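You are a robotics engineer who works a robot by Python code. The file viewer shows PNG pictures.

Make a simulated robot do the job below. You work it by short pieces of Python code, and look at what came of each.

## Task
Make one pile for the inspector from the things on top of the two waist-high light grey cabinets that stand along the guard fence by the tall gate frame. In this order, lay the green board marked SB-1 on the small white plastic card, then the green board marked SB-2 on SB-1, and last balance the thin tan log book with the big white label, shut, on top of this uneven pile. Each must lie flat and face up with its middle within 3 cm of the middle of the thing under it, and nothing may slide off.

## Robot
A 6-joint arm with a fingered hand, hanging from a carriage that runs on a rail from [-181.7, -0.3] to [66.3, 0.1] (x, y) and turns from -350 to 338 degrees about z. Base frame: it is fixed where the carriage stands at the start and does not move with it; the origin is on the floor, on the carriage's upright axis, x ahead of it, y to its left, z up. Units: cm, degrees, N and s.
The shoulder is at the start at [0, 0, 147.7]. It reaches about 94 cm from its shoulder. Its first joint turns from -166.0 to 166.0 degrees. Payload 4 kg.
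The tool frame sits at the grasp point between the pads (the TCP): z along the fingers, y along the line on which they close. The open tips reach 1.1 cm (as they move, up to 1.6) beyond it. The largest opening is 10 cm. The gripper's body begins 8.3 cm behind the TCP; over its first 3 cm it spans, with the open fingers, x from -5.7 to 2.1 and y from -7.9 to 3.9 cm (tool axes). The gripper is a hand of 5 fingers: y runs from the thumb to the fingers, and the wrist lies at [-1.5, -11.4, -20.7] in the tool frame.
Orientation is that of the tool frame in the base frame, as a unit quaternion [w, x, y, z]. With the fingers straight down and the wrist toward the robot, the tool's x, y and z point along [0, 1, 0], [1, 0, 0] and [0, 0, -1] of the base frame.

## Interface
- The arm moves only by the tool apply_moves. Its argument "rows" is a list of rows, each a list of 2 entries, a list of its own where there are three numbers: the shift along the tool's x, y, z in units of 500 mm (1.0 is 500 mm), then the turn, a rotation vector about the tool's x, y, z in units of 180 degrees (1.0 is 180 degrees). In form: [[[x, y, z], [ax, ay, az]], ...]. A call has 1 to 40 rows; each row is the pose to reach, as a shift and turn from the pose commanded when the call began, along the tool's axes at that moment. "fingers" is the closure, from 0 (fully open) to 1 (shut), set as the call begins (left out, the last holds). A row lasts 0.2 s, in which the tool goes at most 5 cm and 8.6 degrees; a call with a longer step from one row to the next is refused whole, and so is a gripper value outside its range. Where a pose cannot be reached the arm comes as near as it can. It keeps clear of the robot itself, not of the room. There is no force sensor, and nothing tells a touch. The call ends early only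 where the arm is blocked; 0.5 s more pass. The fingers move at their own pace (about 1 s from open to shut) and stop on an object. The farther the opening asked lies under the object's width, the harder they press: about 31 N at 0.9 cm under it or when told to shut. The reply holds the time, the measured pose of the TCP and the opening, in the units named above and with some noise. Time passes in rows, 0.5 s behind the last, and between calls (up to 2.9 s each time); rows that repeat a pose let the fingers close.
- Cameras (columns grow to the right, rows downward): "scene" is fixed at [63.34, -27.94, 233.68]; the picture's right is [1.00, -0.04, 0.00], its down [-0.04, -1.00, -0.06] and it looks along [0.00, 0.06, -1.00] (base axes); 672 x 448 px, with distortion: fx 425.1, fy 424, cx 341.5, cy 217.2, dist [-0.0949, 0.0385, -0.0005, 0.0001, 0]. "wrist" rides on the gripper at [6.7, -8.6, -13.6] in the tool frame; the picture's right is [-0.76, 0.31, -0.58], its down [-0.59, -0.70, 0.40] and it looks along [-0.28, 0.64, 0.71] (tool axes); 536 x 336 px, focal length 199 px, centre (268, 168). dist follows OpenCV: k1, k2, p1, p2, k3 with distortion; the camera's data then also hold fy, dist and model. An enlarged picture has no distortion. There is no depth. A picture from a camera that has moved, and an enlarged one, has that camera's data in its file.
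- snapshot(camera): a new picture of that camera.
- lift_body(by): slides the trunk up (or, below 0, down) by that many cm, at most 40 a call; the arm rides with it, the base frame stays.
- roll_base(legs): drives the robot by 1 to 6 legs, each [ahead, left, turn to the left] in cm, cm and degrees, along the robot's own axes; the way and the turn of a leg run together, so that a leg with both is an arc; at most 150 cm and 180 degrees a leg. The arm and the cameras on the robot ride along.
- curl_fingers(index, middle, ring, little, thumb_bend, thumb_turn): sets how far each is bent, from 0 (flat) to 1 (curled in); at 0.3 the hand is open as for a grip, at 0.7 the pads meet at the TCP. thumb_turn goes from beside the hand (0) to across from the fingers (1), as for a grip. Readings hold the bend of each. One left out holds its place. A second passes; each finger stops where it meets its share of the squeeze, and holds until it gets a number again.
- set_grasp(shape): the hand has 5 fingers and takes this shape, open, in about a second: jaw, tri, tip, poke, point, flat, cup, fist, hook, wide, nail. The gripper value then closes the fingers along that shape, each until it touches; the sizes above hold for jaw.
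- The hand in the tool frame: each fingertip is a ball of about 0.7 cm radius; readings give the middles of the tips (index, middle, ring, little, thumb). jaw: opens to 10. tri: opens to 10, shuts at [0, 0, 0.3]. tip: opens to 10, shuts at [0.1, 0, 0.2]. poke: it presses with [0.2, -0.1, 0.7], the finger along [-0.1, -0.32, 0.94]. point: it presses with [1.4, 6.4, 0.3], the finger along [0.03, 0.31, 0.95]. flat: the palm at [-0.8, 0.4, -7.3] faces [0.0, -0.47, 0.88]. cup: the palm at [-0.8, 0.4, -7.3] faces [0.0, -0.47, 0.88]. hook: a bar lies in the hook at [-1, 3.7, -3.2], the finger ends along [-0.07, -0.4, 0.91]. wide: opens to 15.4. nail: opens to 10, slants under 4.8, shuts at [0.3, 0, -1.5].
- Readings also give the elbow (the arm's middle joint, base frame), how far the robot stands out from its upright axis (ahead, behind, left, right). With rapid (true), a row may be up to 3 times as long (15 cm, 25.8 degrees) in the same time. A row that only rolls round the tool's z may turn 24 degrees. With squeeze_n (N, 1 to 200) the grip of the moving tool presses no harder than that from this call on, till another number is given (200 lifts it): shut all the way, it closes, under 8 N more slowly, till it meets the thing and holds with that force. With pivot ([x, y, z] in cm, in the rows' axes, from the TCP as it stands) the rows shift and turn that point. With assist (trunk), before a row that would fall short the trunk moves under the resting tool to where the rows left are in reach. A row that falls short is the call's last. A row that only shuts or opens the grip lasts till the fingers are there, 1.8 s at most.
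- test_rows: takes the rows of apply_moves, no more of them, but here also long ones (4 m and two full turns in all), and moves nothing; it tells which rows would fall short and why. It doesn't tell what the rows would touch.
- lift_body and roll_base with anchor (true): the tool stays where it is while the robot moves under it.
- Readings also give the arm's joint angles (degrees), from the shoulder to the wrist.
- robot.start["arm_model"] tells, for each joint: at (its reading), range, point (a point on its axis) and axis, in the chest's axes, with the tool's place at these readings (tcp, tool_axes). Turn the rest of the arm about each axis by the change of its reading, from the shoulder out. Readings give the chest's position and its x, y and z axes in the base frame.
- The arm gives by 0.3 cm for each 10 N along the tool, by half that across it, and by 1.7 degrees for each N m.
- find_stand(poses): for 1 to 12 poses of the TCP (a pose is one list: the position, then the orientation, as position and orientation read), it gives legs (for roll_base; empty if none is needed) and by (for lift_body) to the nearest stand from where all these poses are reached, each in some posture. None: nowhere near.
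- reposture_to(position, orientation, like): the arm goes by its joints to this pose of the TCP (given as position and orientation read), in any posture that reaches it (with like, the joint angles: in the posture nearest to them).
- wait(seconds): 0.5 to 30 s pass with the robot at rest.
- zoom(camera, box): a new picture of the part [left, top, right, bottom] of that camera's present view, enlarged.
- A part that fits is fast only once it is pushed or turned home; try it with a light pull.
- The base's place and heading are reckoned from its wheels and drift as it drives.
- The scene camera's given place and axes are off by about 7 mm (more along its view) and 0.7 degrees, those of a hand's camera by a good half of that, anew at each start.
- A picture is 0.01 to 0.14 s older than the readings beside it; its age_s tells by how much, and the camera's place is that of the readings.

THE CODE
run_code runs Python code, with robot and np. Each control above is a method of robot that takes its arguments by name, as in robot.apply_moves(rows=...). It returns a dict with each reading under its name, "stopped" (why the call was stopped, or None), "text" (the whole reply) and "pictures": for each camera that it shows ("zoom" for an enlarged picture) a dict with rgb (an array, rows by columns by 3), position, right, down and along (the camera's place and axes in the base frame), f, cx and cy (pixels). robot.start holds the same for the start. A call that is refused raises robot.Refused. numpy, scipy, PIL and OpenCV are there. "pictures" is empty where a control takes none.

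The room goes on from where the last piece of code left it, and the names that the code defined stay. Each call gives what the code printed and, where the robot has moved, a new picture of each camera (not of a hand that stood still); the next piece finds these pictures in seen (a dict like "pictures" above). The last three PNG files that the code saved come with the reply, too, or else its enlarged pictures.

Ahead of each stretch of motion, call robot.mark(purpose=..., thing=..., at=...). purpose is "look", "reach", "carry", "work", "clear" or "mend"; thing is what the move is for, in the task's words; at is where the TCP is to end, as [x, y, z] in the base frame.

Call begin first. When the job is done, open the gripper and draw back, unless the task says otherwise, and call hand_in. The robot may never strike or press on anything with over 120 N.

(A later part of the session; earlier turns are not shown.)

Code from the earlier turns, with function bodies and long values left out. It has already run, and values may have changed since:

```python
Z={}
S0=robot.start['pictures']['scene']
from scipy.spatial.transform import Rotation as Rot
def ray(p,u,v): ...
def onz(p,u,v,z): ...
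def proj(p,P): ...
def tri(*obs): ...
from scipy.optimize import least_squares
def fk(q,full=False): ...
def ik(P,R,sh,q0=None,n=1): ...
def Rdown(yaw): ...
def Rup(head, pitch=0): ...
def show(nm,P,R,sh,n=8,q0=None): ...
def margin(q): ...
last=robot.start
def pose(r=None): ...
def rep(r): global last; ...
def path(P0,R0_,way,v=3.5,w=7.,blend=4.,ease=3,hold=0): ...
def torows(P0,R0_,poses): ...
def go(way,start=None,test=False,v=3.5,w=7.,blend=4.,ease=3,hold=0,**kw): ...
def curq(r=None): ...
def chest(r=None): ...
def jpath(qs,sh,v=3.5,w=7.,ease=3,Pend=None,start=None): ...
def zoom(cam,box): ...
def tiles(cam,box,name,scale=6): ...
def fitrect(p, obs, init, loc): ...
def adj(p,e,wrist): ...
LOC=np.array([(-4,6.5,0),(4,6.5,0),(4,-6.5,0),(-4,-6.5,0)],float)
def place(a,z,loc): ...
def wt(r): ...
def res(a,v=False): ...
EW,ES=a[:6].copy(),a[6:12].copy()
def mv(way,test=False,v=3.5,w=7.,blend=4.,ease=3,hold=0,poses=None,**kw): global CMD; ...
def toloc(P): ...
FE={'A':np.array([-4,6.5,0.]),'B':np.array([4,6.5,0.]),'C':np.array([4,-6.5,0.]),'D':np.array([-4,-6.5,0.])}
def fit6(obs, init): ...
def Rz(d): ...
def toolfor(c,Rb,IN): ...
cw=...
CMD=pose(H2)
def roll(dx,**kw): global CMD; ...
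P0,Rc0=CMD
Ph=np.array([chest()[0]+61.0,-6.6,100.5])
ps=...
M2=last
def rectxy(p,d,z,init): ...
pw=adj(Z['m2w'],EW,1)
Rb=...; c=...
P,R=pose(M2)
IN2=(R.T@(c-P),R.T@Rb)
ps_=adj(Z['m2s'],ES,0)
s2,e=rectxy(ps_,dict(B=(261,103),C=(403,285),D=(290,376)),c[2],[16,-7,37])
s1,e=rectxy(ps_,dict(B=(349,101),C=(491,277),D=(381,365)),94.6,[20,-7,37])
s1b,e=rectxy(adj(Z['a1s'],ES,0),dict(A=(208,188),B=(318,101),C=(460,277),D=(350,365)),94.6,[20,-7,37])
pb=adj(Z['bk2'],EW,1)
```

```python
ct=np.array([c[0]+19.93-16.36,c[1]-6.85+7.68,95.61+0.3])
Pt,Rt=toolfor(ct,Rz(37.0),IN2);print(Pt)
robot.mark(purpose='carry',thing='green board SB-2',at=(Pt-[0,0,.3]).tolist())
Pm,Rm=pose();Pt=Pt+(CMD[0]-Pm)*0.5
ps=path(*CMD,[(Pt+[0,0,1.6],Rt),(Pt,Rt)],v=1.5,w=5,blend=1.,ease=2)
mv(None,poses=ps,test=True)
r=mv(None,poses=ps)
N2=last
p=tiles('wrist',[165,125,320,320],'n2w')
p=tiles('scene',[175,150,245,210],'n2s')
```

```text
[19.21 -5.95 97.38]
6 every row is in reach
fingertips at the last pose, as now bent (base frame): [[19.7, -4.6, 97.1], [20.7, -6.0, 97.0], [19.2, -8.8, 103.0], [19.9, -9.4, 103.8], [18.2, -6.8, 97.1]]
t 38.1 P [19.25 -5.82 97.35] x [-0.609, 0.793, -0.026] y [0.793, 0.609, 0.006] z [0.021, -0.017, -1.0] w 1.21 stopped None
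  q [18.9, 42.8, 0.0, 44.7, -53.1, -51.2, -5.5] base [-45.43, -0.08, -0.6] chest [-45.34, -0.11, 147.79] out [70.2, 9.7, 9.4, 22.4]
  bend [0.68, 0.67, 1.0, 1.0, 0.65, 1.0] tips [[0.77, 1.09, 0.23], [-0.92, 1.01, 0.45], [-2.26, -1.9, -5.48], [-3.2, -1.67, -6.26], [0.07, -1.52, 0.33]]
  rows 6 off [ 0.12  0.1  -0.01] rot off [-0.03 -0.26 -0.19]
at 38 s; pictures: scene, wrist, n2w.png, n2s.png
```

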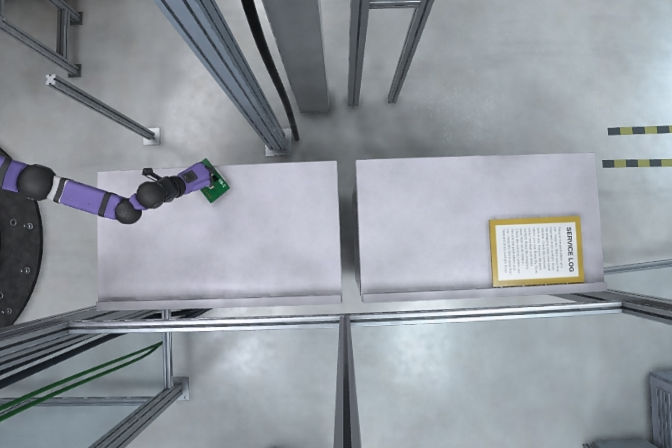

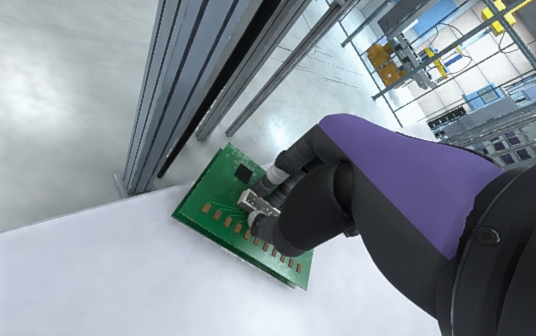

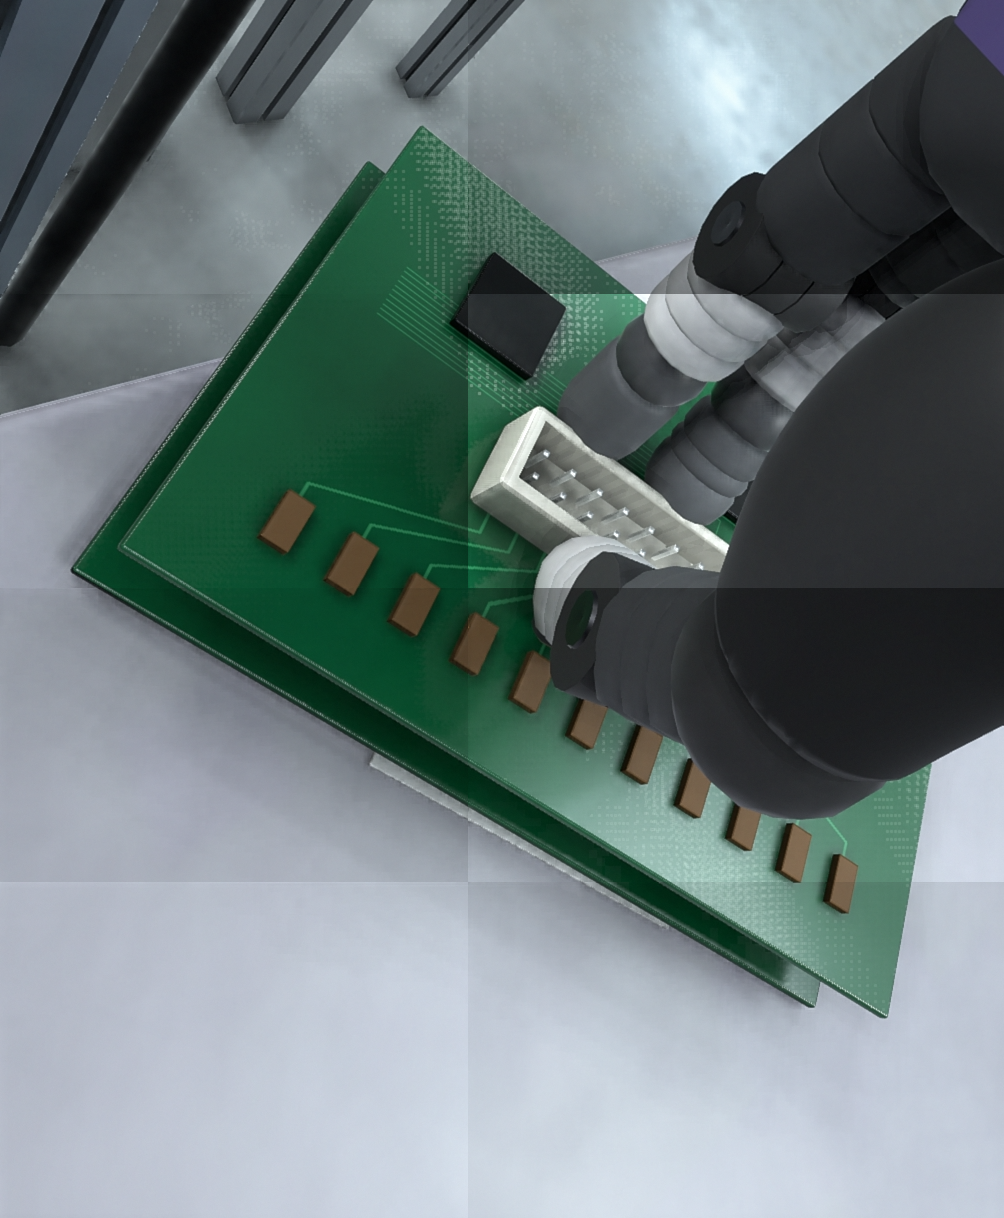

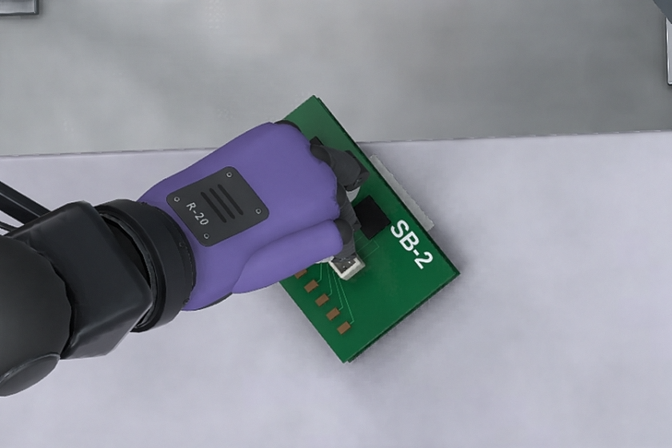

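```python
pw=adj(Z['n2w'],EW,1)
c,Rb,e=fit6([(pw,dict(A=(118,546),B=(421,126),D=(888,1016),k1=(539,406),k2=(502,480),kf=(470,497),ch1=(494,252),ch2=(567,310),cap0=(287,521),cap3=(476,644),cap10=(843,884)))],[20,-7,96,0,0,.6])
print(c,Rot.from_matrix(Rb).as_euler('xyz',degrees=True))
print('SB2 level fit',fitrect(pw,[(118,546),(421,126),(888,1016)],[20,-7,96,.65],LOC[[0,1,3]]))
print('SB1 level fit',fitrect(pw,[(71,569),(369,161),(814,1005)],[20,-7,94.6,.65],LOC[[0,1,3]]))
ps_=adj(Z['n2s'],ES,0)
print(rectxy(ps_,dict(B=(314,95),C=(455,273),D=(344,363)),95.9,[20,-7,37]))
```

```text
[20.11 -6.79 96.07] [-0.14 -0.22 36.95]
SB2 level fit (array([20.1 , -6.8 , 96.07]), np.float64(36.994140443649876), array([ 1.2, -0.3, -1.5, -0.4, -0.1,  0.7]))
SB1 level fit (array([19.96, -6.64, 94.64]), np.float64(37.40294226345543), array([ 1.1,  0.1, -1. , -0.9, -0.4,  0.6]))
(array([20.  , -6.97, 36.99]), array([-0.5, -0.2,  1. ,  0.4, -0.5, -0.2]))
at 38 s; pictures: none, as the robot has not moved
```

```python
P0,Rc0=CMD
Pt=P0+[-0.08,0.06,-0.47]
r=mv(None,poses=[(P0+(Pt-P0)*.65,Rc0),(Pt,Rc0)])
p=tiles('wrist',[165,125,320,320],'q2w')
```

```text
t 38.7 P [19.34 -5.91 97.19] x [-0.609, 0.793, -0.028] y [0.793, 0.609, 0.007] z [0.022, -0.018, -1.0] w 1.21 stopped None
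  q [18.9, 42.6, 0.0, 44.8, -52.7, -51.1, -5.9] base [-45.43, -0.08, -0.6] chest [-45.33, -0.11, 147.79] out [70.2, 9.6, 9.4, 22.3]
  bend [0.68, 0.68, 1.0, 1.0, 0.65, 1.0] tips [[0.77, 1.09, 0.23], [-0.92, 1.01, 0.45], [-2.26, -1.9, -5.48], [-3.2, -1.67, -6.26], [0.07, -1.52, 0.33]]
  rows 2 off [ 0.29 -0.05  0.3 ] rot off [-0.08 -0.36 -0.19]
at 39 s; pictures: scene, wrist, q2w.png
```

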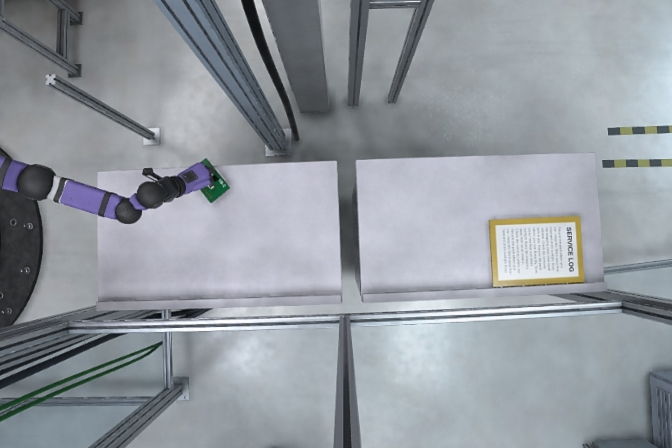

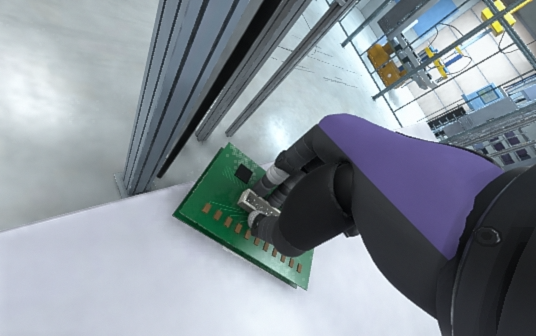

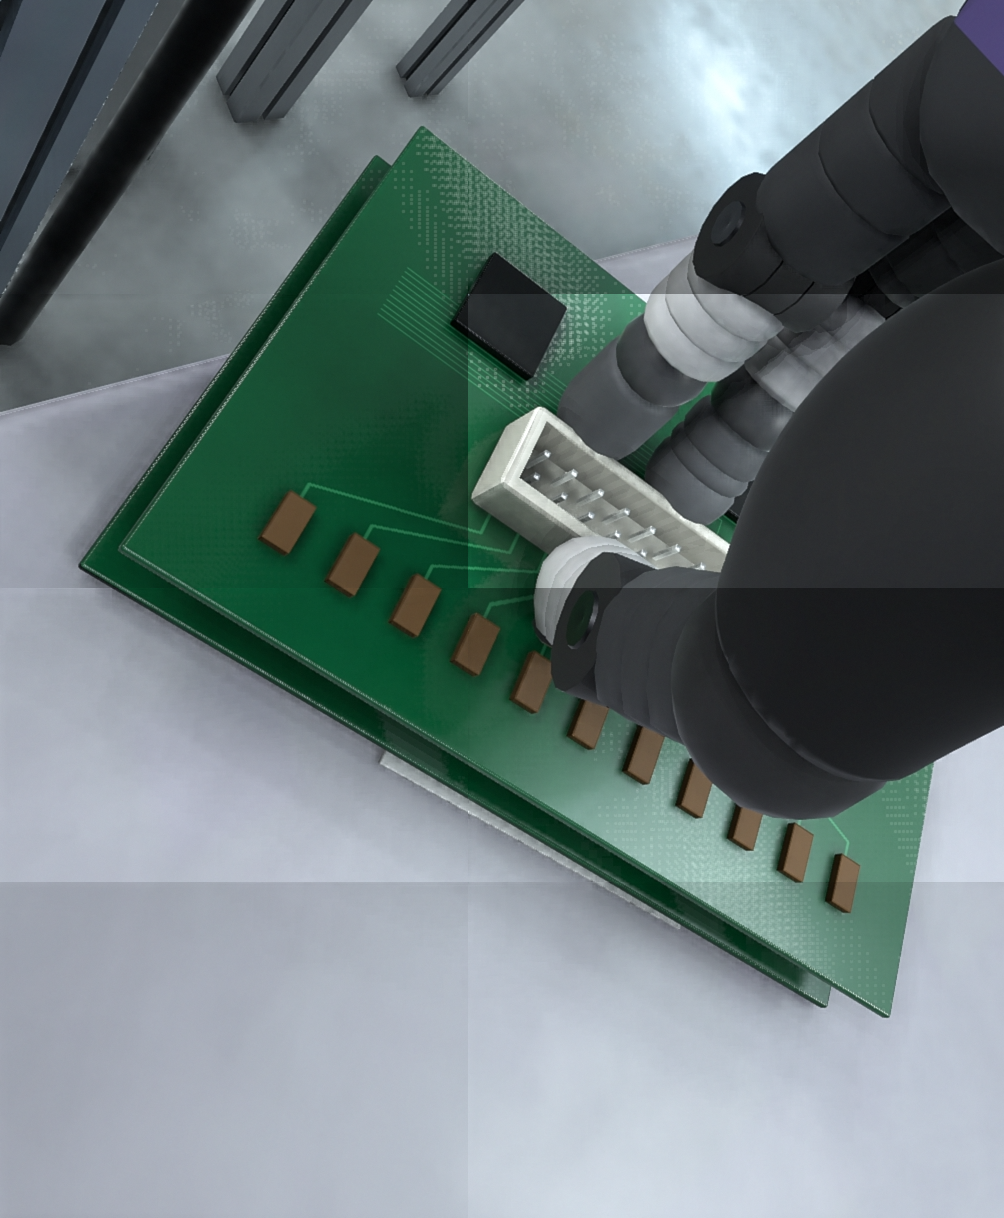

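```python
pw=adj(Z['q2w'],EW,1)
print('SB2 level fit',fitrect(pw,[(119,547),(422,126),(890,1015)],[20,-7,96,.65],LOC[[0,1,3]]))
print('SB1 level fit',fitrect(pw,[(79,564),(377,154),(825,1005)],[20,-7,94.6,.65],LOC[[0,1,3]]))
s=robot.snapshot(camera='wrist');print(s['text'])
# connector height from the earlier two-sided views
pa=adj(Z['a1w'],EW,1);pb_=adj(Z['a1s'],ES,0)
f=onz(pa,355,356,cw[2]);print('foot',f,[(h,onz(pa,365,333,cw[2]+h).round(2).tolist()) for h in (.7,.8,.9,1.,1.1,1.2)])
f=onz(pa,642,382,cw[2]);print('foot',f,[(h,onz(pa,658,362,cw[2]+h).round(2).tolist()) for h in (.7,.8,.9,1.,1.1,1.2)])
```

```text
SB2 level fit (array([20.04, -6.86, 95.87]), np.float64(36.9842083754945), array([ 1.8, -0.1, -1.9, -1. , -0.5,  1.1]))
SB1 level fit (array([19.93, -6.7 , 94.65]), np.float64(37.23117091821693), array([ 0.9,  0.1, -0.8, -0.7, -0.4,  0.5]))
taken
foot [17.41 -4.84 94.54] [(0.7, [17.51, -4.78, 95.24]), (0.8, [17.45, -4.79, 95.34]), (0.9, [17.38, -4.8, 95.44]), (1.0, [17.32, -4.81, 95.54]), (1.1, [17.25, -4.83, 95.64]), (1.2, [17.19, -4.84, 95.74])]
foot [21.09 -9.66 94.54] [(0.7, [21.25, -9.63, 95.24]), (0.8, [21.17, -9.62, 95.34]), (0.9, [21.08, -9.61, 95.44]), (1.0, [21.0, -9.6, 95.54]), (1.1, [20.92, -9.59, 95.64]), (1.2, [20.83, -9.57, 95.74])]
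at 39 s; pictures: none, as the robot has not moved
```

```python
P0,Rc0=CMD
Pt=P0+[-0.03,0.03,-0.25]
r=mv(None,poses=[(Pt,Rc0),(Pt,Rc0)])
p=tiles('wrist',[165,125,320,320],'q2w')
```

```text
t 39.2 P [19.38 -5.94 97.16] x [-0.612, 0.79, -0.03] y [0.79, 0.613, 0.008] z [0.024, -0.019, -1.0] w 1.22 stopped None
  q [18.9, 42.6, 0.0, 44.6, -52.6, -51.0, -6.2] base [-45.43, -0.08, -0.6] chest [-45.31, -0.11, 147.8] out [70.2, 9.6, 9.4, 22.3]
  bend [0.68, 0.68, 1.0, 1.0, 0.65, 1.0] tips [[0.77, 1.09, 0.23], [-0.92, 1.01, 0.45], [-2.26, -1.9, -5.48], [-3.2, -1.67, -6.26], [0.07, -1.52, 0.33]]
  rows 2 off [ 0.36 -0.11  0.52] rot off [-0.13 -0.46  0.06]
at 39 s; pictures: scene, wrist, q2w.png
```

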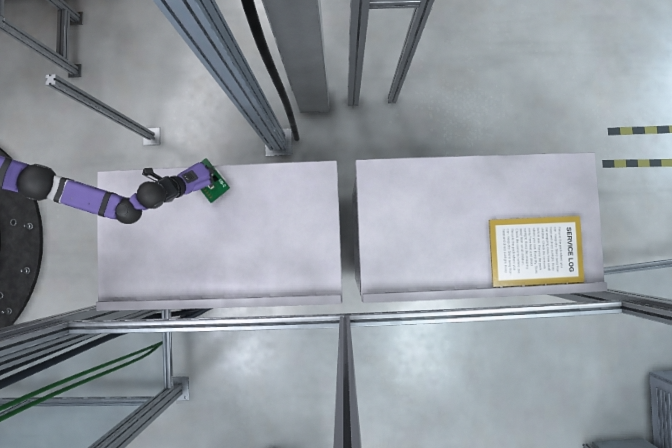

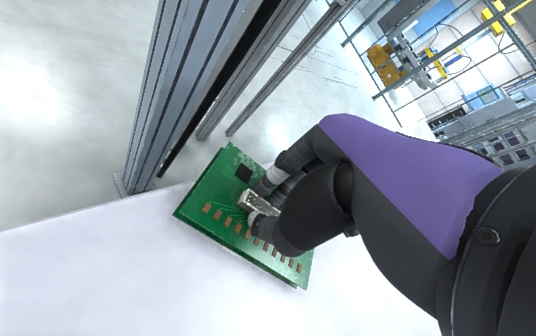

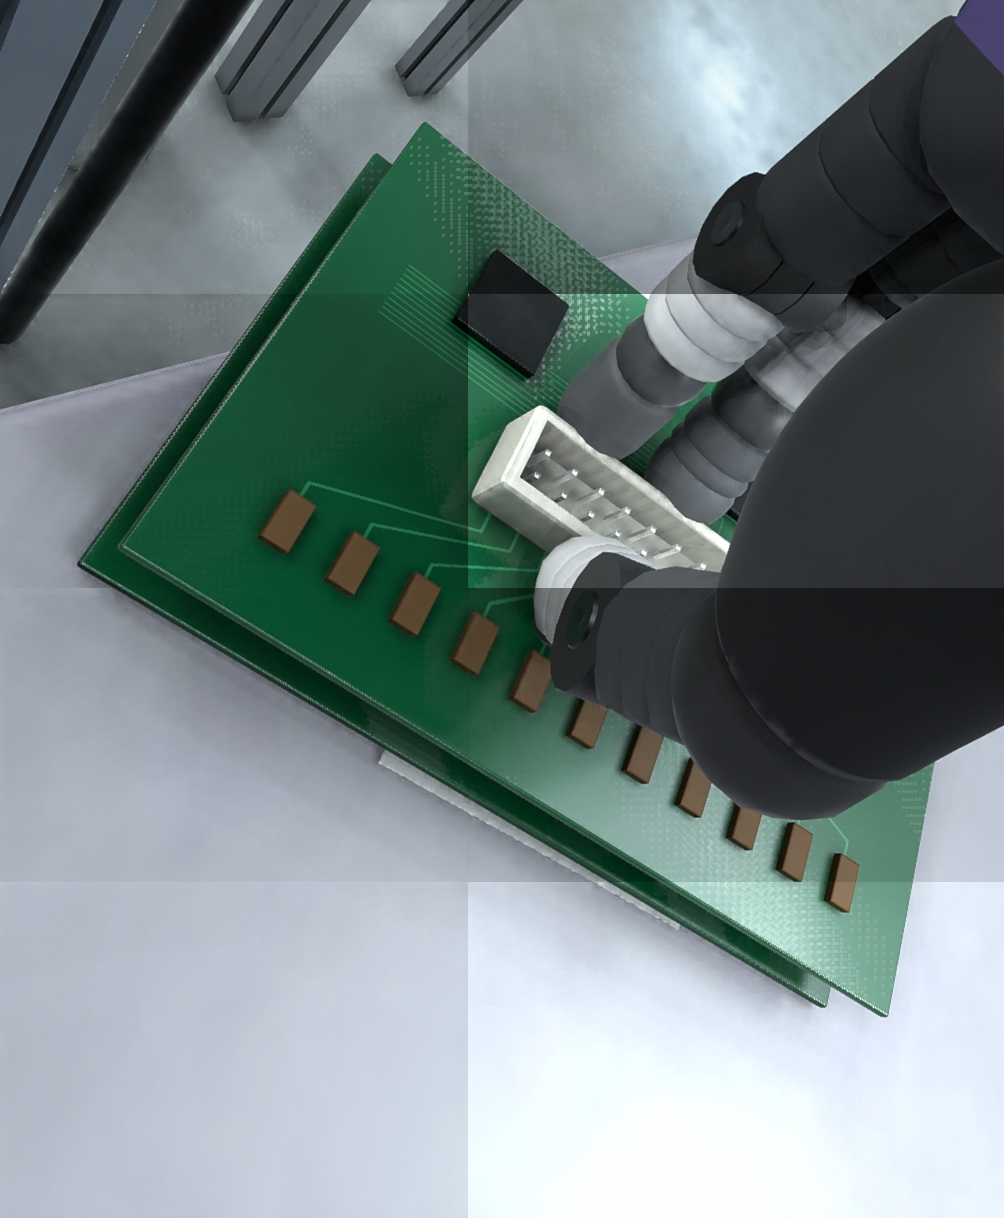

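```python
P0,Rc0=CMD
Pt=P0+[0.11,-0.09,0.50]
robot.mark(purpose='clear',thing='green board SB-2',at=(Pt+[0,0,5]).tolist())
r=mv(None,poses=[(Pt,Rc0),(Pt,Rc0)],squeeze_n=2)
p=tiles('wrist',[165,125,320,320],'r2w')
```

```text
t 40.1 P [19.26 -5.84 97.23] x [-0.609, 0.793, -0.023] y [0.793, 0.609, 0.007] z [0.02, -0.014, -1.0] w 0.96 stopped None
  q [18.9, 42.5, 0.0, 45.0, -53.1, -51.3, -5.5] base [-45.43, -0.08, -0.6] chest [-45.34, -0.11, 147.78] out [70.1, 9.7, 9.4, 22.4]
  bend [0.67, 0.67, 0.99, 1.0, 0.64, 1.0] tips [[0.95, 1.04, 0.23], [-0.92, 1.01, 0.45], [-2.26, -1.82, -5.03], [-3.22, -1.67, -5.66], [-0.01, -1.59, 0.26]]
  rows 2 off [0.13 0.08 0.09] rot off [ 0.13 -0.2  -0.19]
at 40 s; pictures: scene, wrist, r2w.png
```

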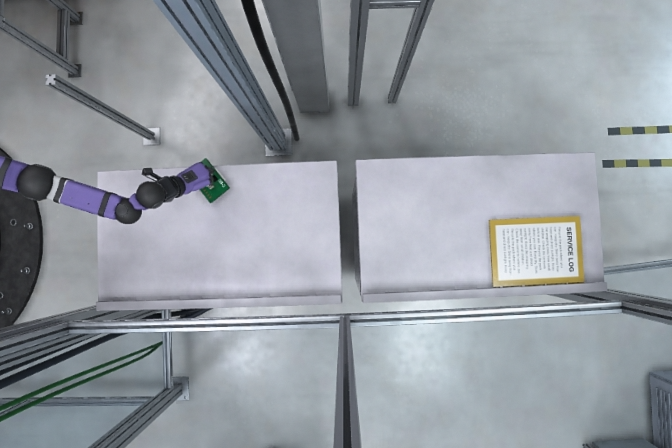

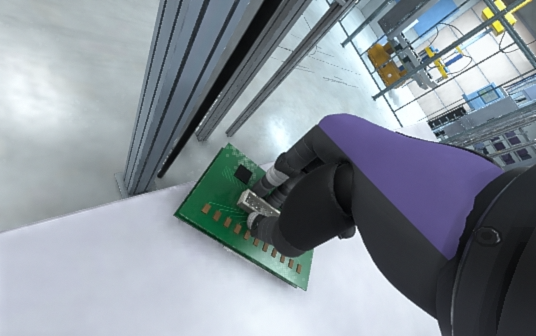

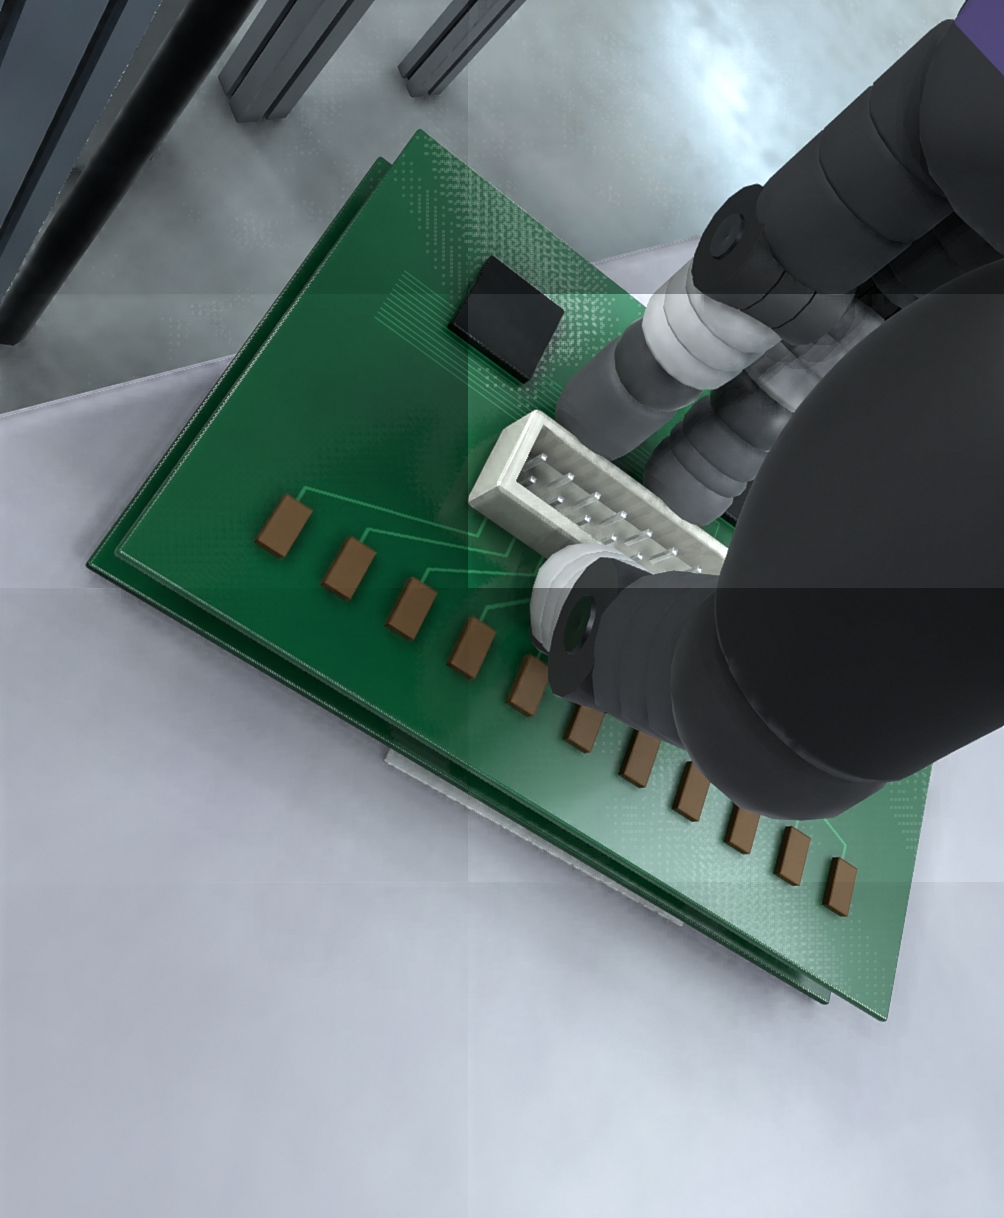

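```python
pw=adj(Z['r2w'],EW,1)
f2=fitrect(pw,[(115,550),(418,129),(887,1019)],[20,-7,96,.65],LOC[[0,1,3]]);f1=fitrect(pw,[(86,564),(380,157),(828,1002)],[20,-7,94.6,.65],LOC[[0,1,3]])
print(f2,f1,Rz(-37.2)@(f2[0]-f1[0]))
r=mv(None,poses=[CMD],fingers=0.79)
p=tiles('wrist',[165,125,320,320],'s2w')
```

```text
(array([19.95, -6.84, 95.78]), np.float64(37.05786043163742), array([ 1.2,  0.3, -0.9, -1.1, -0.6,  0.6])) (array([19.98, -6.68, 94.55]), np.float64(37.42797159348895), array([ 1.1,  0.6, -0.5, -1.4, -0.9,  0.5])) [-0.12 -0.11  1.23]
t 41.4 P [19.29 -5.85 97.2 ] x [-0.609, 0.793, -0.023] y [0.793, 0.609, 0.007] z [0.02, -0.014, -1.0] w 1.99 stopped None
  q [18.9, 42.7, 0.0, 44.7, -52.8, -51.1, -5.8] base [-45.43, -0.08, -0.6] chest [-45.34, -0.11, 147.78] out [70.2, 9.7, 9.4, 22.3]
  bend [0.6, 0.61, 0.94, 0.97, 0.62, 1.0] tips [[0.8, 1.71, 0.4], [-0.91, 1.77, 0.43], [-2.35, -1.73, -4.2], [-3.28, -1.53, -5.02], [-0.09, -1.92, 0.34]]
  rows 1 off [0.16 0.07 0.06] rot off [ 0.13 -0.2  -0.19]
at 41 s; pictures: scene, wrist, s2w.png
```

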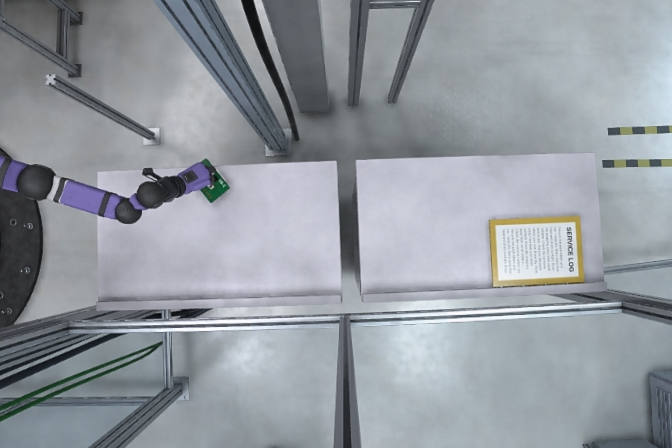

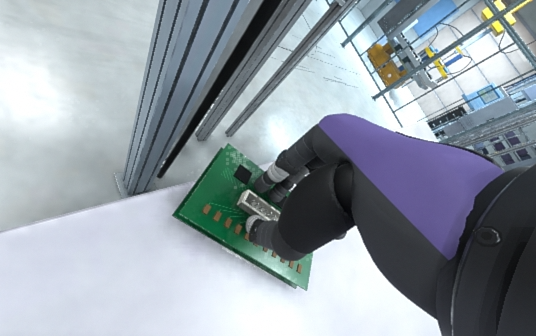

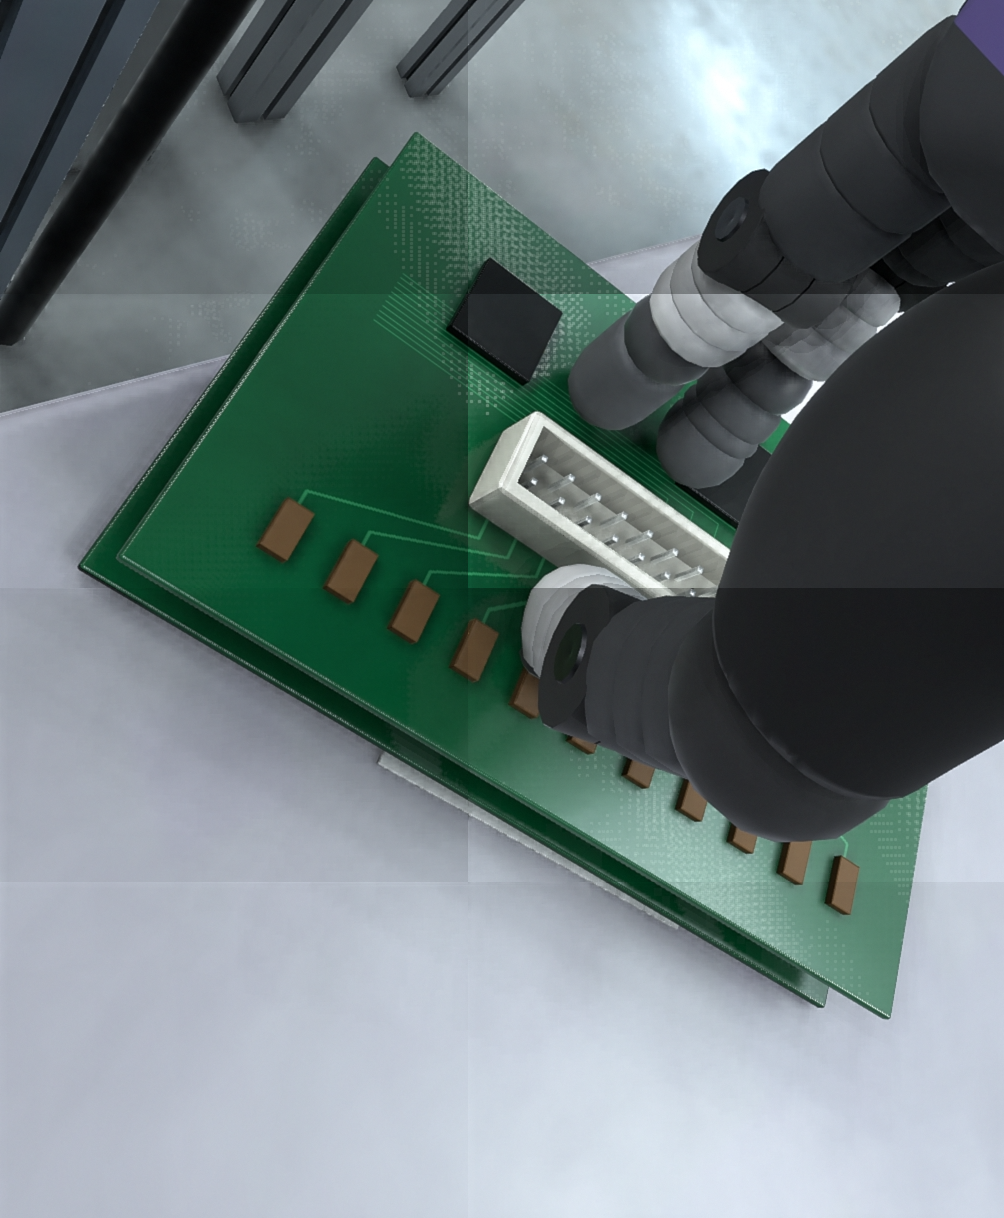

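```python
pw=adj(Z['s2w'],EW,1)
f2=fitrect(pw,[(117,555),(415,132),(890,1017)],[20,-7,96,.65],LOC[[0,1,3]]);f1=fitrect(pw,[(78,565),(375,157),(823,1005)],[20,-7,94.6,.65],LOC[[0,1,3]])
print(f2,f1,Rz(-37.2)@(f2[0]-f1[0]))
pk=adj(Z['bk'],ES,0)
BK=np.array([onz(pk,*q,95.2) for q in [(57,65),(468,49),(488,342),(75,358)]]);print(BK,BK.mean(0),[np.linalg.norm(BK[i]-BK[(i+1)%4]).round(2) for i in range(4)])
print('edge',[onz(adj(S0,ES,0),u/2.5,v/2.5,94.4)[:2] for u,v in [(245,431),(841,403),(891,402),(1486,381)]])
for z in (102,95.8):
    for y in (-28,-32):
        show('drag0',[126,y,z],Rdown(-28),[66,0,147.7],1,q0=[28,45,40,0,-50,0])
show('drag1',[119,-6,95.8],Rdown(9),[66,0,147.7],1,q0=[10,20,80,0,-60,0])
for pitch in (0,-8):
  for dx in (46,50,54):
    for sz in (152,156,160):
        show('grip%d'%pitch,[66+dx,1,96.5],Rup(-53,pitch),[66,0,sz],1,q0=[-35,30,30,65,-30,-140])
```

```text
(array([19.99, -7.03, 95.77]), np.float64(37.42219344066548), array([ 0.8,  1.3,  0.4, -2.1, -1.4,  0.3])) (array([19.91, -6.84, 94.54]), np.float64(37.31028373643348), array([ 0.9,  0.6, -0.4, -1.3, -0.8,  0.4])) [-0.05 -0.2   1.23]
[[112.35 -23.1   95.2 ]
 [143.59 -22.95  95.2 ]
 [143.65 -45.05  95.2 ]
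 [112.53 -45.18  95.2 ]] [128.03 -34.07  95.2 ] [np.float64(31.24), np.float64(22.1), np.float64(31.12), np.float64(22.09)]
edge [array([-18.71,  -2.45]), array([62.51, -1.88]), array([69.13, -1.97]), array([150.68,  -1.3 ])]
drag0 [66, 0, 147.7] err 0.0 [ 25.  31.  75.   4. -68.  -2.] elb [ 86.  -9. 118.] w5 [109. -20. 121.] w6 [115. -24. 123.]
drag0 [66, 0, 147.7] err 0.0 [ 30.  34.  69.  -3. -66.   1.] elb [ 87. -12. 119.] w5 [108. -25. 121.] w6 [115. -28. 123.]
drag0 [66, 0, 147.7] err 0.0 [ 26.  30.  65.   3. -58.  -0.] elb [ 86.  -9. 117.] w5 [108. -20. 116.] w6 [115. -24. 116.]
drag0 [66, 0, 147.7] err 0.0 [ 30.  34.  59.  -2. -55.   0.] elb [ 87. -12. 119.] w5 [108. -24. 116.] w6 [115. -28. 116.]
drag1 [66, 0, 147.7] err 0.0 [ 20.  13.  92. -43. -65.  17.] elb [ 77.  -4. 112.] w5 [101. -12. 115.] w6 [108.  -9. 116.]
grip0 [66, 0, 152] err 0.0 [ -39.   16.   61.   83.  -36. -164.] elb [ 77.   9. 117.] w5 [ 95.  24. 108.] w6 [101.  18. 108.]
grip0 [66, 0, 156] err 0.0 [ -39.   18.   48.   75.  -34. -152.] elb [ 78.  10. 122.] w5 [ 95.  23. 109.] w6 [101.  18. 108.]
grip0 [66, 0, 160] err 0.0 [ -38.   23.   30.   67.  -30. -137.] elb [ 80.  11. 127.] w5 [ 94.  23. 110.] w6 [101.  18. 108.]
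grip0 [66, 0, 152] err 0.0 [ -36.   22.   51.   77.  -35. -160.] elb [ 80.  10. 119.] w5 [ 99.  24. 108.] w6 [105.  18. 108.]
grip0 [66, 0, 156] err 0.0 [ -35.   26.   36.   69.  -31. -147.] elb [ 82.  11. 124.] w5 [ 99.  23. 109.] w6 [105.  18. 108.]
grip0 [66, 0, 160] err 0.6 [ -34.   35.    8.   59.  -23. -128.] elb [ 86.  14. 132.] w5 [ 98.  22. 111.] w6 [104.  18. 108.]
grip0 [66, 0, 152] err 0.0 [ -32.   30.   38.   70.  -32. -154.] elb [ 84.  12. 122.] w5 [103.  23. 109.] w6 [109.  18. 108.]
grip0 [66, 0, 156] err 0.2 [ -32.   40.    8.   60.  -24. -134.] elb [ 89.  14. 130.] w5 [103.  23. 111.] w6 [109.  18. 108.]
grip0 [66, 0, 160] err 2.2 [ -31.   37.    9.   56.  -22. -131.] elb [ 88.  13. 133.] w5 [101.  21. 113.] w6 [107.  17. 110.]
grip-8 [66, 0, 152] err 0.0 [ -41.   19.   49.   82.  -28. -155.] elb [ 78.  10. 118.] w5 [ 94.  25. 105.] w6 [100.  20. 105.]
grip-8 [66, 0, 156] err 0.0 [ -41.   24.   30.   75.  -25. -140.] elb [ 80.  12. 124.] w5 [ 94.  24. 106.] w6 [100.  20. 105.]
grip-8 [66, 0, 160] err 1.3 [ -40.   31.    8.   67.  -20. -124.] elb [ 83.  15. 130.] w5 [ 93.  23. 109.] w6 [ 99.  19. 106.]
grip-8 [66, 0, 152] err 0.0 [ -38.   26.   37.   76.  -26. -150.] elb [ 82.  12. 120.] w5 [ 98.  25. 106.] w6 [104.  20. 105.]
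grip-8 [66, 0, 156] err 0.5 [ -37.   36.    9.   68.  -20. -130.] elb [ 86.  15. 128.] w5 [ 98.  24. 108.] w6 [104.  19. 105.]
grip-8 [66, 0, 160] err 2.7 [ -36.   33.    9.   63.  -18. -128.] elb [ 85.  14. 131.] w5 [ 96.  22. 110.] w6 [102.  18. 107.]
grip-8 [66, 0, 152] err 0.1 [ -34.   40.    9.   68.  -20. -136.] elb [ 88.  15. 126.] w5 [102.  24. 107.] w6 [108.  19. 105.]
grip-8 [66, 0, 156] err 2.1 [ -33.   38.    9.   64.  -18. -133.] elb [ 87.  14. 129.] w5 [101.  23. 109.] w6 [107.  18. 107.]
grip-8 [66, 0, 160] err 4.2 [ -33.   35.   10.   60.  -17. -131.] elb [ 87.  13. 132.] w5 [ 99.  21. 112.] w6 [105.  17. 109.]
at 41 s; pictures: none, as the robot has not moved
```

```python
P0,Rc0=CMD
Ph=np.array([chest()[0]+60.0,-31.5,102.0])
robot.mark(purpose='clear',thing='green board SB-2',at=Ph.tolist())
ps=[(P0+[0,0,z],Rc0) for z in (0.3,0.9)]+path(P0+[0,0,.9],Rc0,[(P0+[0,0,4.2],Rc0),(Ph,Rdown(-28))],v=3.5,w=7.5,blend=1.5,ease=2)
print(np.array([p for p,r in ps]))
mv(None,poses=ps,test=True)
r=mv(None,poses=ps)
A2=last
p=tiles('scene',[175,150,245,210],'a2s')
```

```text
[[ 19.13  -5.92  97.44]
 [ 19.13  -5.92  98.04]
 [ 19.13  -5.92  99.19]
 [ 19.02  -6.55 101.23]
 [ 18.57  -9.17 101.43]
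 [ 18.09 -11.89 101.5 ]
 [ 17.61 -14.61 101.57]
 [ 17.14 -17.34 101.64]
 [ 16.66 -20.06 101.71]
 [ 16.18 -22.78 101.78]
 [ 15.71 -25.51 101.85]
 [ 15.23 -28.23 101.92]
 [ 14.83 -30.55 101.98]
 [ 14.66 -31.5  102.  ]]
14 every row is in reach
fingertips at the last pose, as now bent (base frame): [[16.8, -31.6, 101.5], [16.0, -33.1, 101.5], [12.3, -32.7, 106.1], [11.9, -33.6, 106.9], [13.2, -30.6, 101.6]]
t 44.7 P [ 14.72 -31.44 101.96] x [0.467, 0.884, 0.003] y [0.884, -0.467, -0.001] z [0.001, 0.003, -1.0] w 1.98 stopped None
  q [28.7, 33.6, 0.0, 69.4, -3.1, -66.0, 1.5] base [-45.43, -0.08, -0.6] chest [-45.33, -0.09, 147.78] out [65.3, 9.8, 9.6, 37.0]
  bend [0.6, 0.61, 0.94, 0.96, 0.62, 1.0] tips [[0.8, 1.71, 0.4], [-0.91, 1.77, 0.43], [-2.29, -1.67, -4.12], [-3.26, -1.68, -4.94], [-0.09, -1.92, 0.34]]
  rows 14 off [ 0.06  0.06 -0.04] rot off [ 0.16 -0.04  0.16]
at 45 s; pictures: scene, wrist, a2s.png
```

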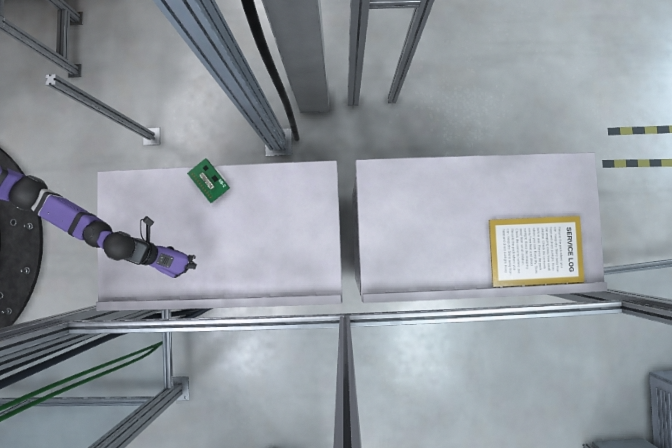

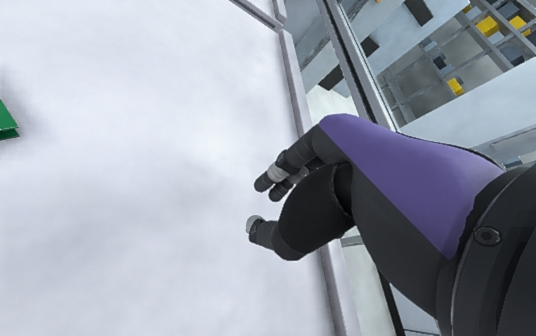

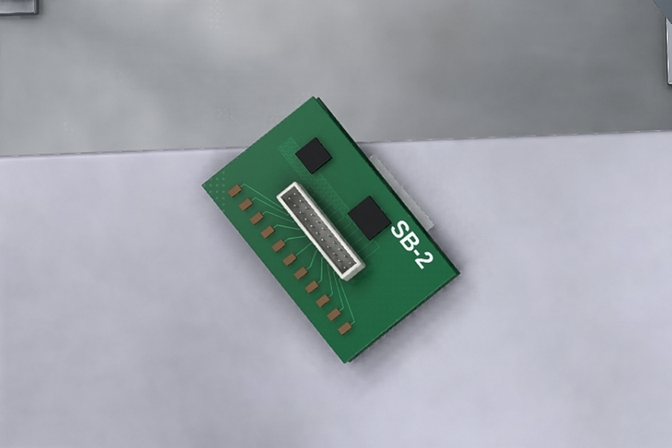

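```python
ps_=adj(Z['a2s'],ES,0)
s2,e=rectxy(ps_,dict(A=(201,186),B=(312,96),C=(454,274),D=(343,363)),95.82,[20,-7,37]);print('SB2',s2,e)
KON=np.array([onz(ps_,*q,96.75) for q in [(296,181),(362,265),(342,280),(276,197)]]);print(KON,KON.mean(0),place(s2,0,[(-.23,0,0)]))
robot.mark(purpose='reach',thing='log book',at=[126,-31.5,96.0])
roll(110.5)
H3=last
p=tiles('scene',[470,140,620,305],'h3s',scale=3)
```

```text
SB2 [19.92 -7.02 37.23] [-1.  -0.9 -0.1  0.   1.1 -0.   0.   0.8]
[[ 18.51  -4.37  96.75]
 [ 22.11  -9.21  96.75]
 [ 20.98 -10.01  96.75]
 [ 17.38  -5.23  96.75]] [19.74 -7.2  96.75] [[19.74 -7.16  0.  ]]
t 50.3 P [126.45 -30.7  101.88] x [0.455, 0.89, 0.001] y [0.89, -0.455, -0.002] z [-0.001, 0.002, -1.0] w 1.98 stopped None
  q [28.6, 33.6, 0.0, 69.4, -2.8, -65.9, 1.2] base [66.23, 0.2, -0.1] chest [65.84, 0.05, 147.69] out [65.4, 9.8, 9.6, 37.0]
  bend [0.6, 0.61, 0.94, 0.96, 0.62, 1.0] tips [[0.8, 1.71, 0.4], [-0.91, 1.77, 0.43], [-2.29, -1.67, -4.12], [-3.26, -1.68, -4.94], [-0.09, -1.92, 0.34]]
at 50 s; pictures: scene, wrist, h3s.png
```

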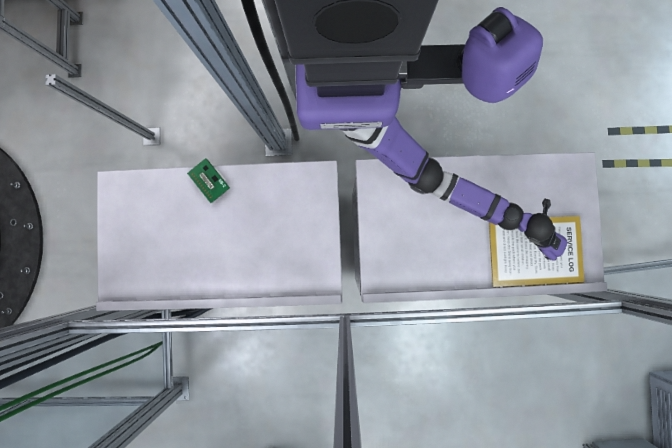

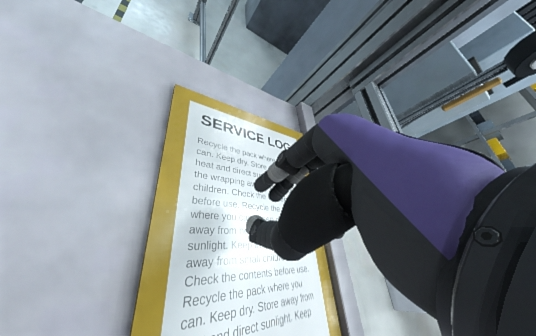

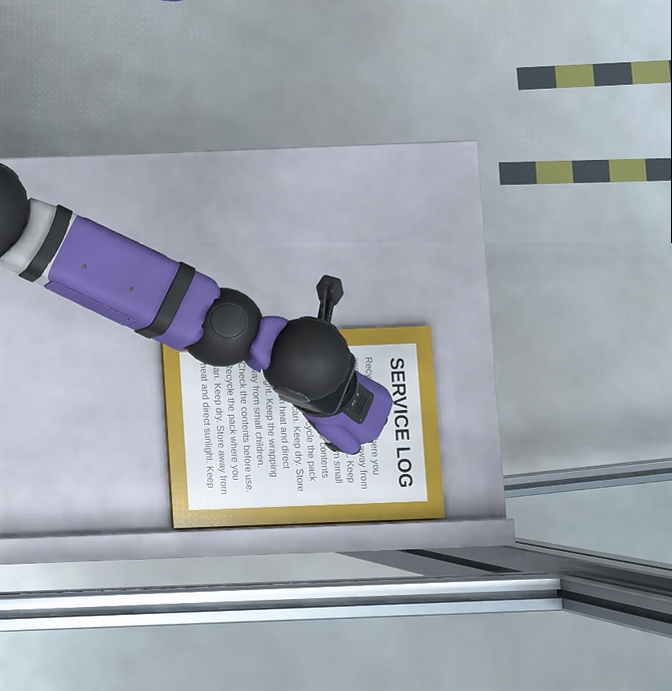

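```python
p=tiles('wrist',[150,65,240,120],'h3w');pw=adj(p,EW,1)
u=proj(pw,BK[1])[0];print('expected px',u)
pw0=adj(seen['wrist'],EW,1);print('corner',onz(pw0,176,85,95.15),BK[1])
g=np.array([127.0,-33.5,95.72])
robot.mark(purpose='reach',thing='log book',at=g.tolist())
ps=path(*CMD,[(g+[0,0,2.5],Rdown(-28)),(g+[0,0,.7],Rdown(-28))],v=1.5,ease=2,blend=1)+[(g+[0,0,.3],Rdown(-28)),(g,Rdown(-28))]
mv(None,poses=ps,test=True)
r=mv(None,poses=ps,fingers=0.0,squeeze_n=200)
```

```text
expected px [286.47 172.73]
corner [142.8  -23.11  95.15] [143.59 -22.95  95.2 ]
8 every row is in reach
fingertips at the last pose, as now bent (base frame): [[128.9, -33.5, 95.3], [128.2, -35.0, 95.3], [124.4, -34.6, 99.8], [124.1, -35.6, 100.6], [125.4, -32.5, 95.4]]
t 52.3 P [127.38 -33.5   96.28] x [0.463, 0.886, 0.001] y [0.886, -0.463, 0.003] z [0.003, -0.001, -1.0] w 9.8 stopped None
  q [30.6, 37.8, 0.0, 52.0, -3.4, -52.8, 0.1] base [66.27, 0.2, -0.1] chest [65.99, -0.01, 147.79] out [67.9, 9.9, 9.7, 39.8]
  bend [0.3, 0.31, 0.94, 0.96, 0.25, 0.98] tips [[0.83, 5.51, 0.01], [-0.92, 5.59, 0.22], [-2.29, -1.67, -4.12], [-3.26, -1.68, -4.94], [0.0, -5.93, 0.2]]
  rows 8 off [0.38 0.   0.56] rot off [-0.04 -0.16  0.42]
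at 52 s; pictures: scene, wrist, h3w.png
```

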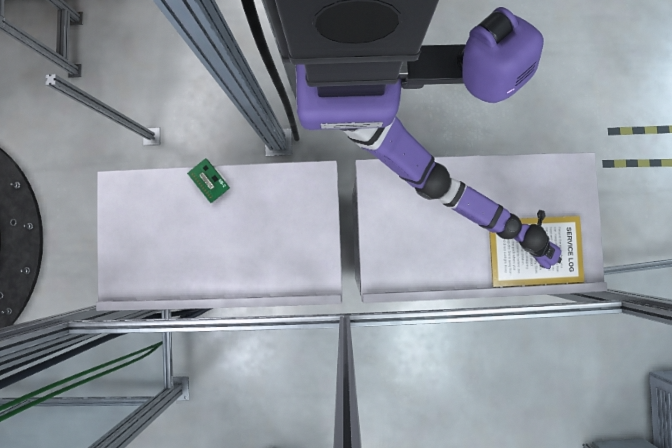

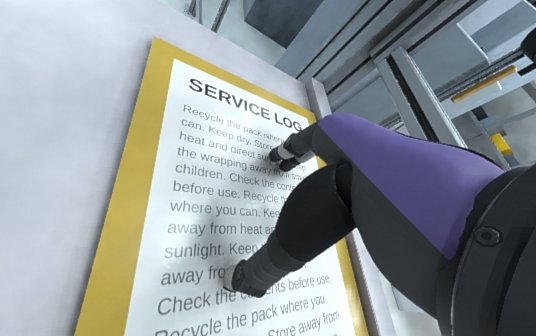

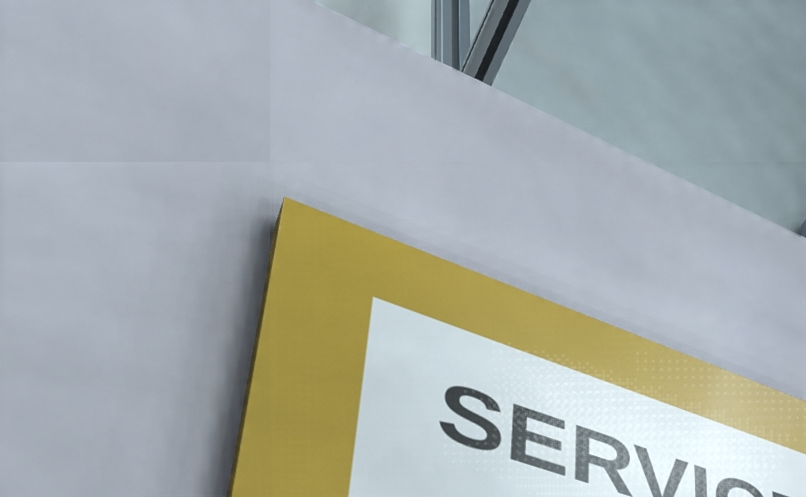

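```python
D0=last
P0,Rc0=CMD
com0=np.array([127.6,-34.1,P0[2]]);com1=np.array([120.0,-5.6,P0[2]])
n=17;sp=np.array([min(1,(i+.6)/3,(n-i-.4)/3) for i in range(n)]);us=np.cumsum(sp)/sp.sum()
ps=[]
for u in us:
    ur=np.clip((u-.04)/.96,0,1);Rr=Rz(37*ur)
    ps.append((com0+(com1-com0)*u+Rr@(P0-com0),Rr@Rc0))
print(ps[-1][0])
robot.mark(purpose='work',thing='log book',at=ps[-1][0].tolist())
mv(None,poses=ps,test=True)
r=mv(None,poses=ps)
D1=last
p=tiles('scene',[440,100,600,250],'d1s',scale=3)
```

```text
[119.16  -5.48  95.72]
17 every row is in reach
fingertips at the last pose, as now bent (base frame): [[124.4, -3.7, 95.8], [124.8, -5.4, 95.5], [117.8, -7.9, 99.8], [118.0, -8.9, 100.6], [113.3, -6.3, 95.5]]
t 56.1 P [119.37  -5.38  95.67] x [-0.163, 0.987, -0.002] y [0.987, 0.163, 0.007] z [0.007, -0.001, -1.0] w 9.98 stopped None
  q [18.3, 12.8, 0.0, 91.4, -41.0, -64.4, 15.2] base [66.27, 0.2, -0.1] chest [65.95, 0.01, 147.77] out [60.6, 9.4, 9.4, 16.9]
  bend [0.3, 0.3, 0.94, 0.96, 0.28, 0.98] tips [[0.83, 5.51, 0.01], [-0.81, 5.69, 0.4], [-2.29, -1.67, -4.12], [-3.26, -1.68, -4.94], [0.05, -5.76, 0.26]]
  rows 17 off [ 0.21  0.1  -0.05] rot off [-0.05 -0.41  0.41]
at 56 s; pictures: scene, wrist, d1s.png
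```

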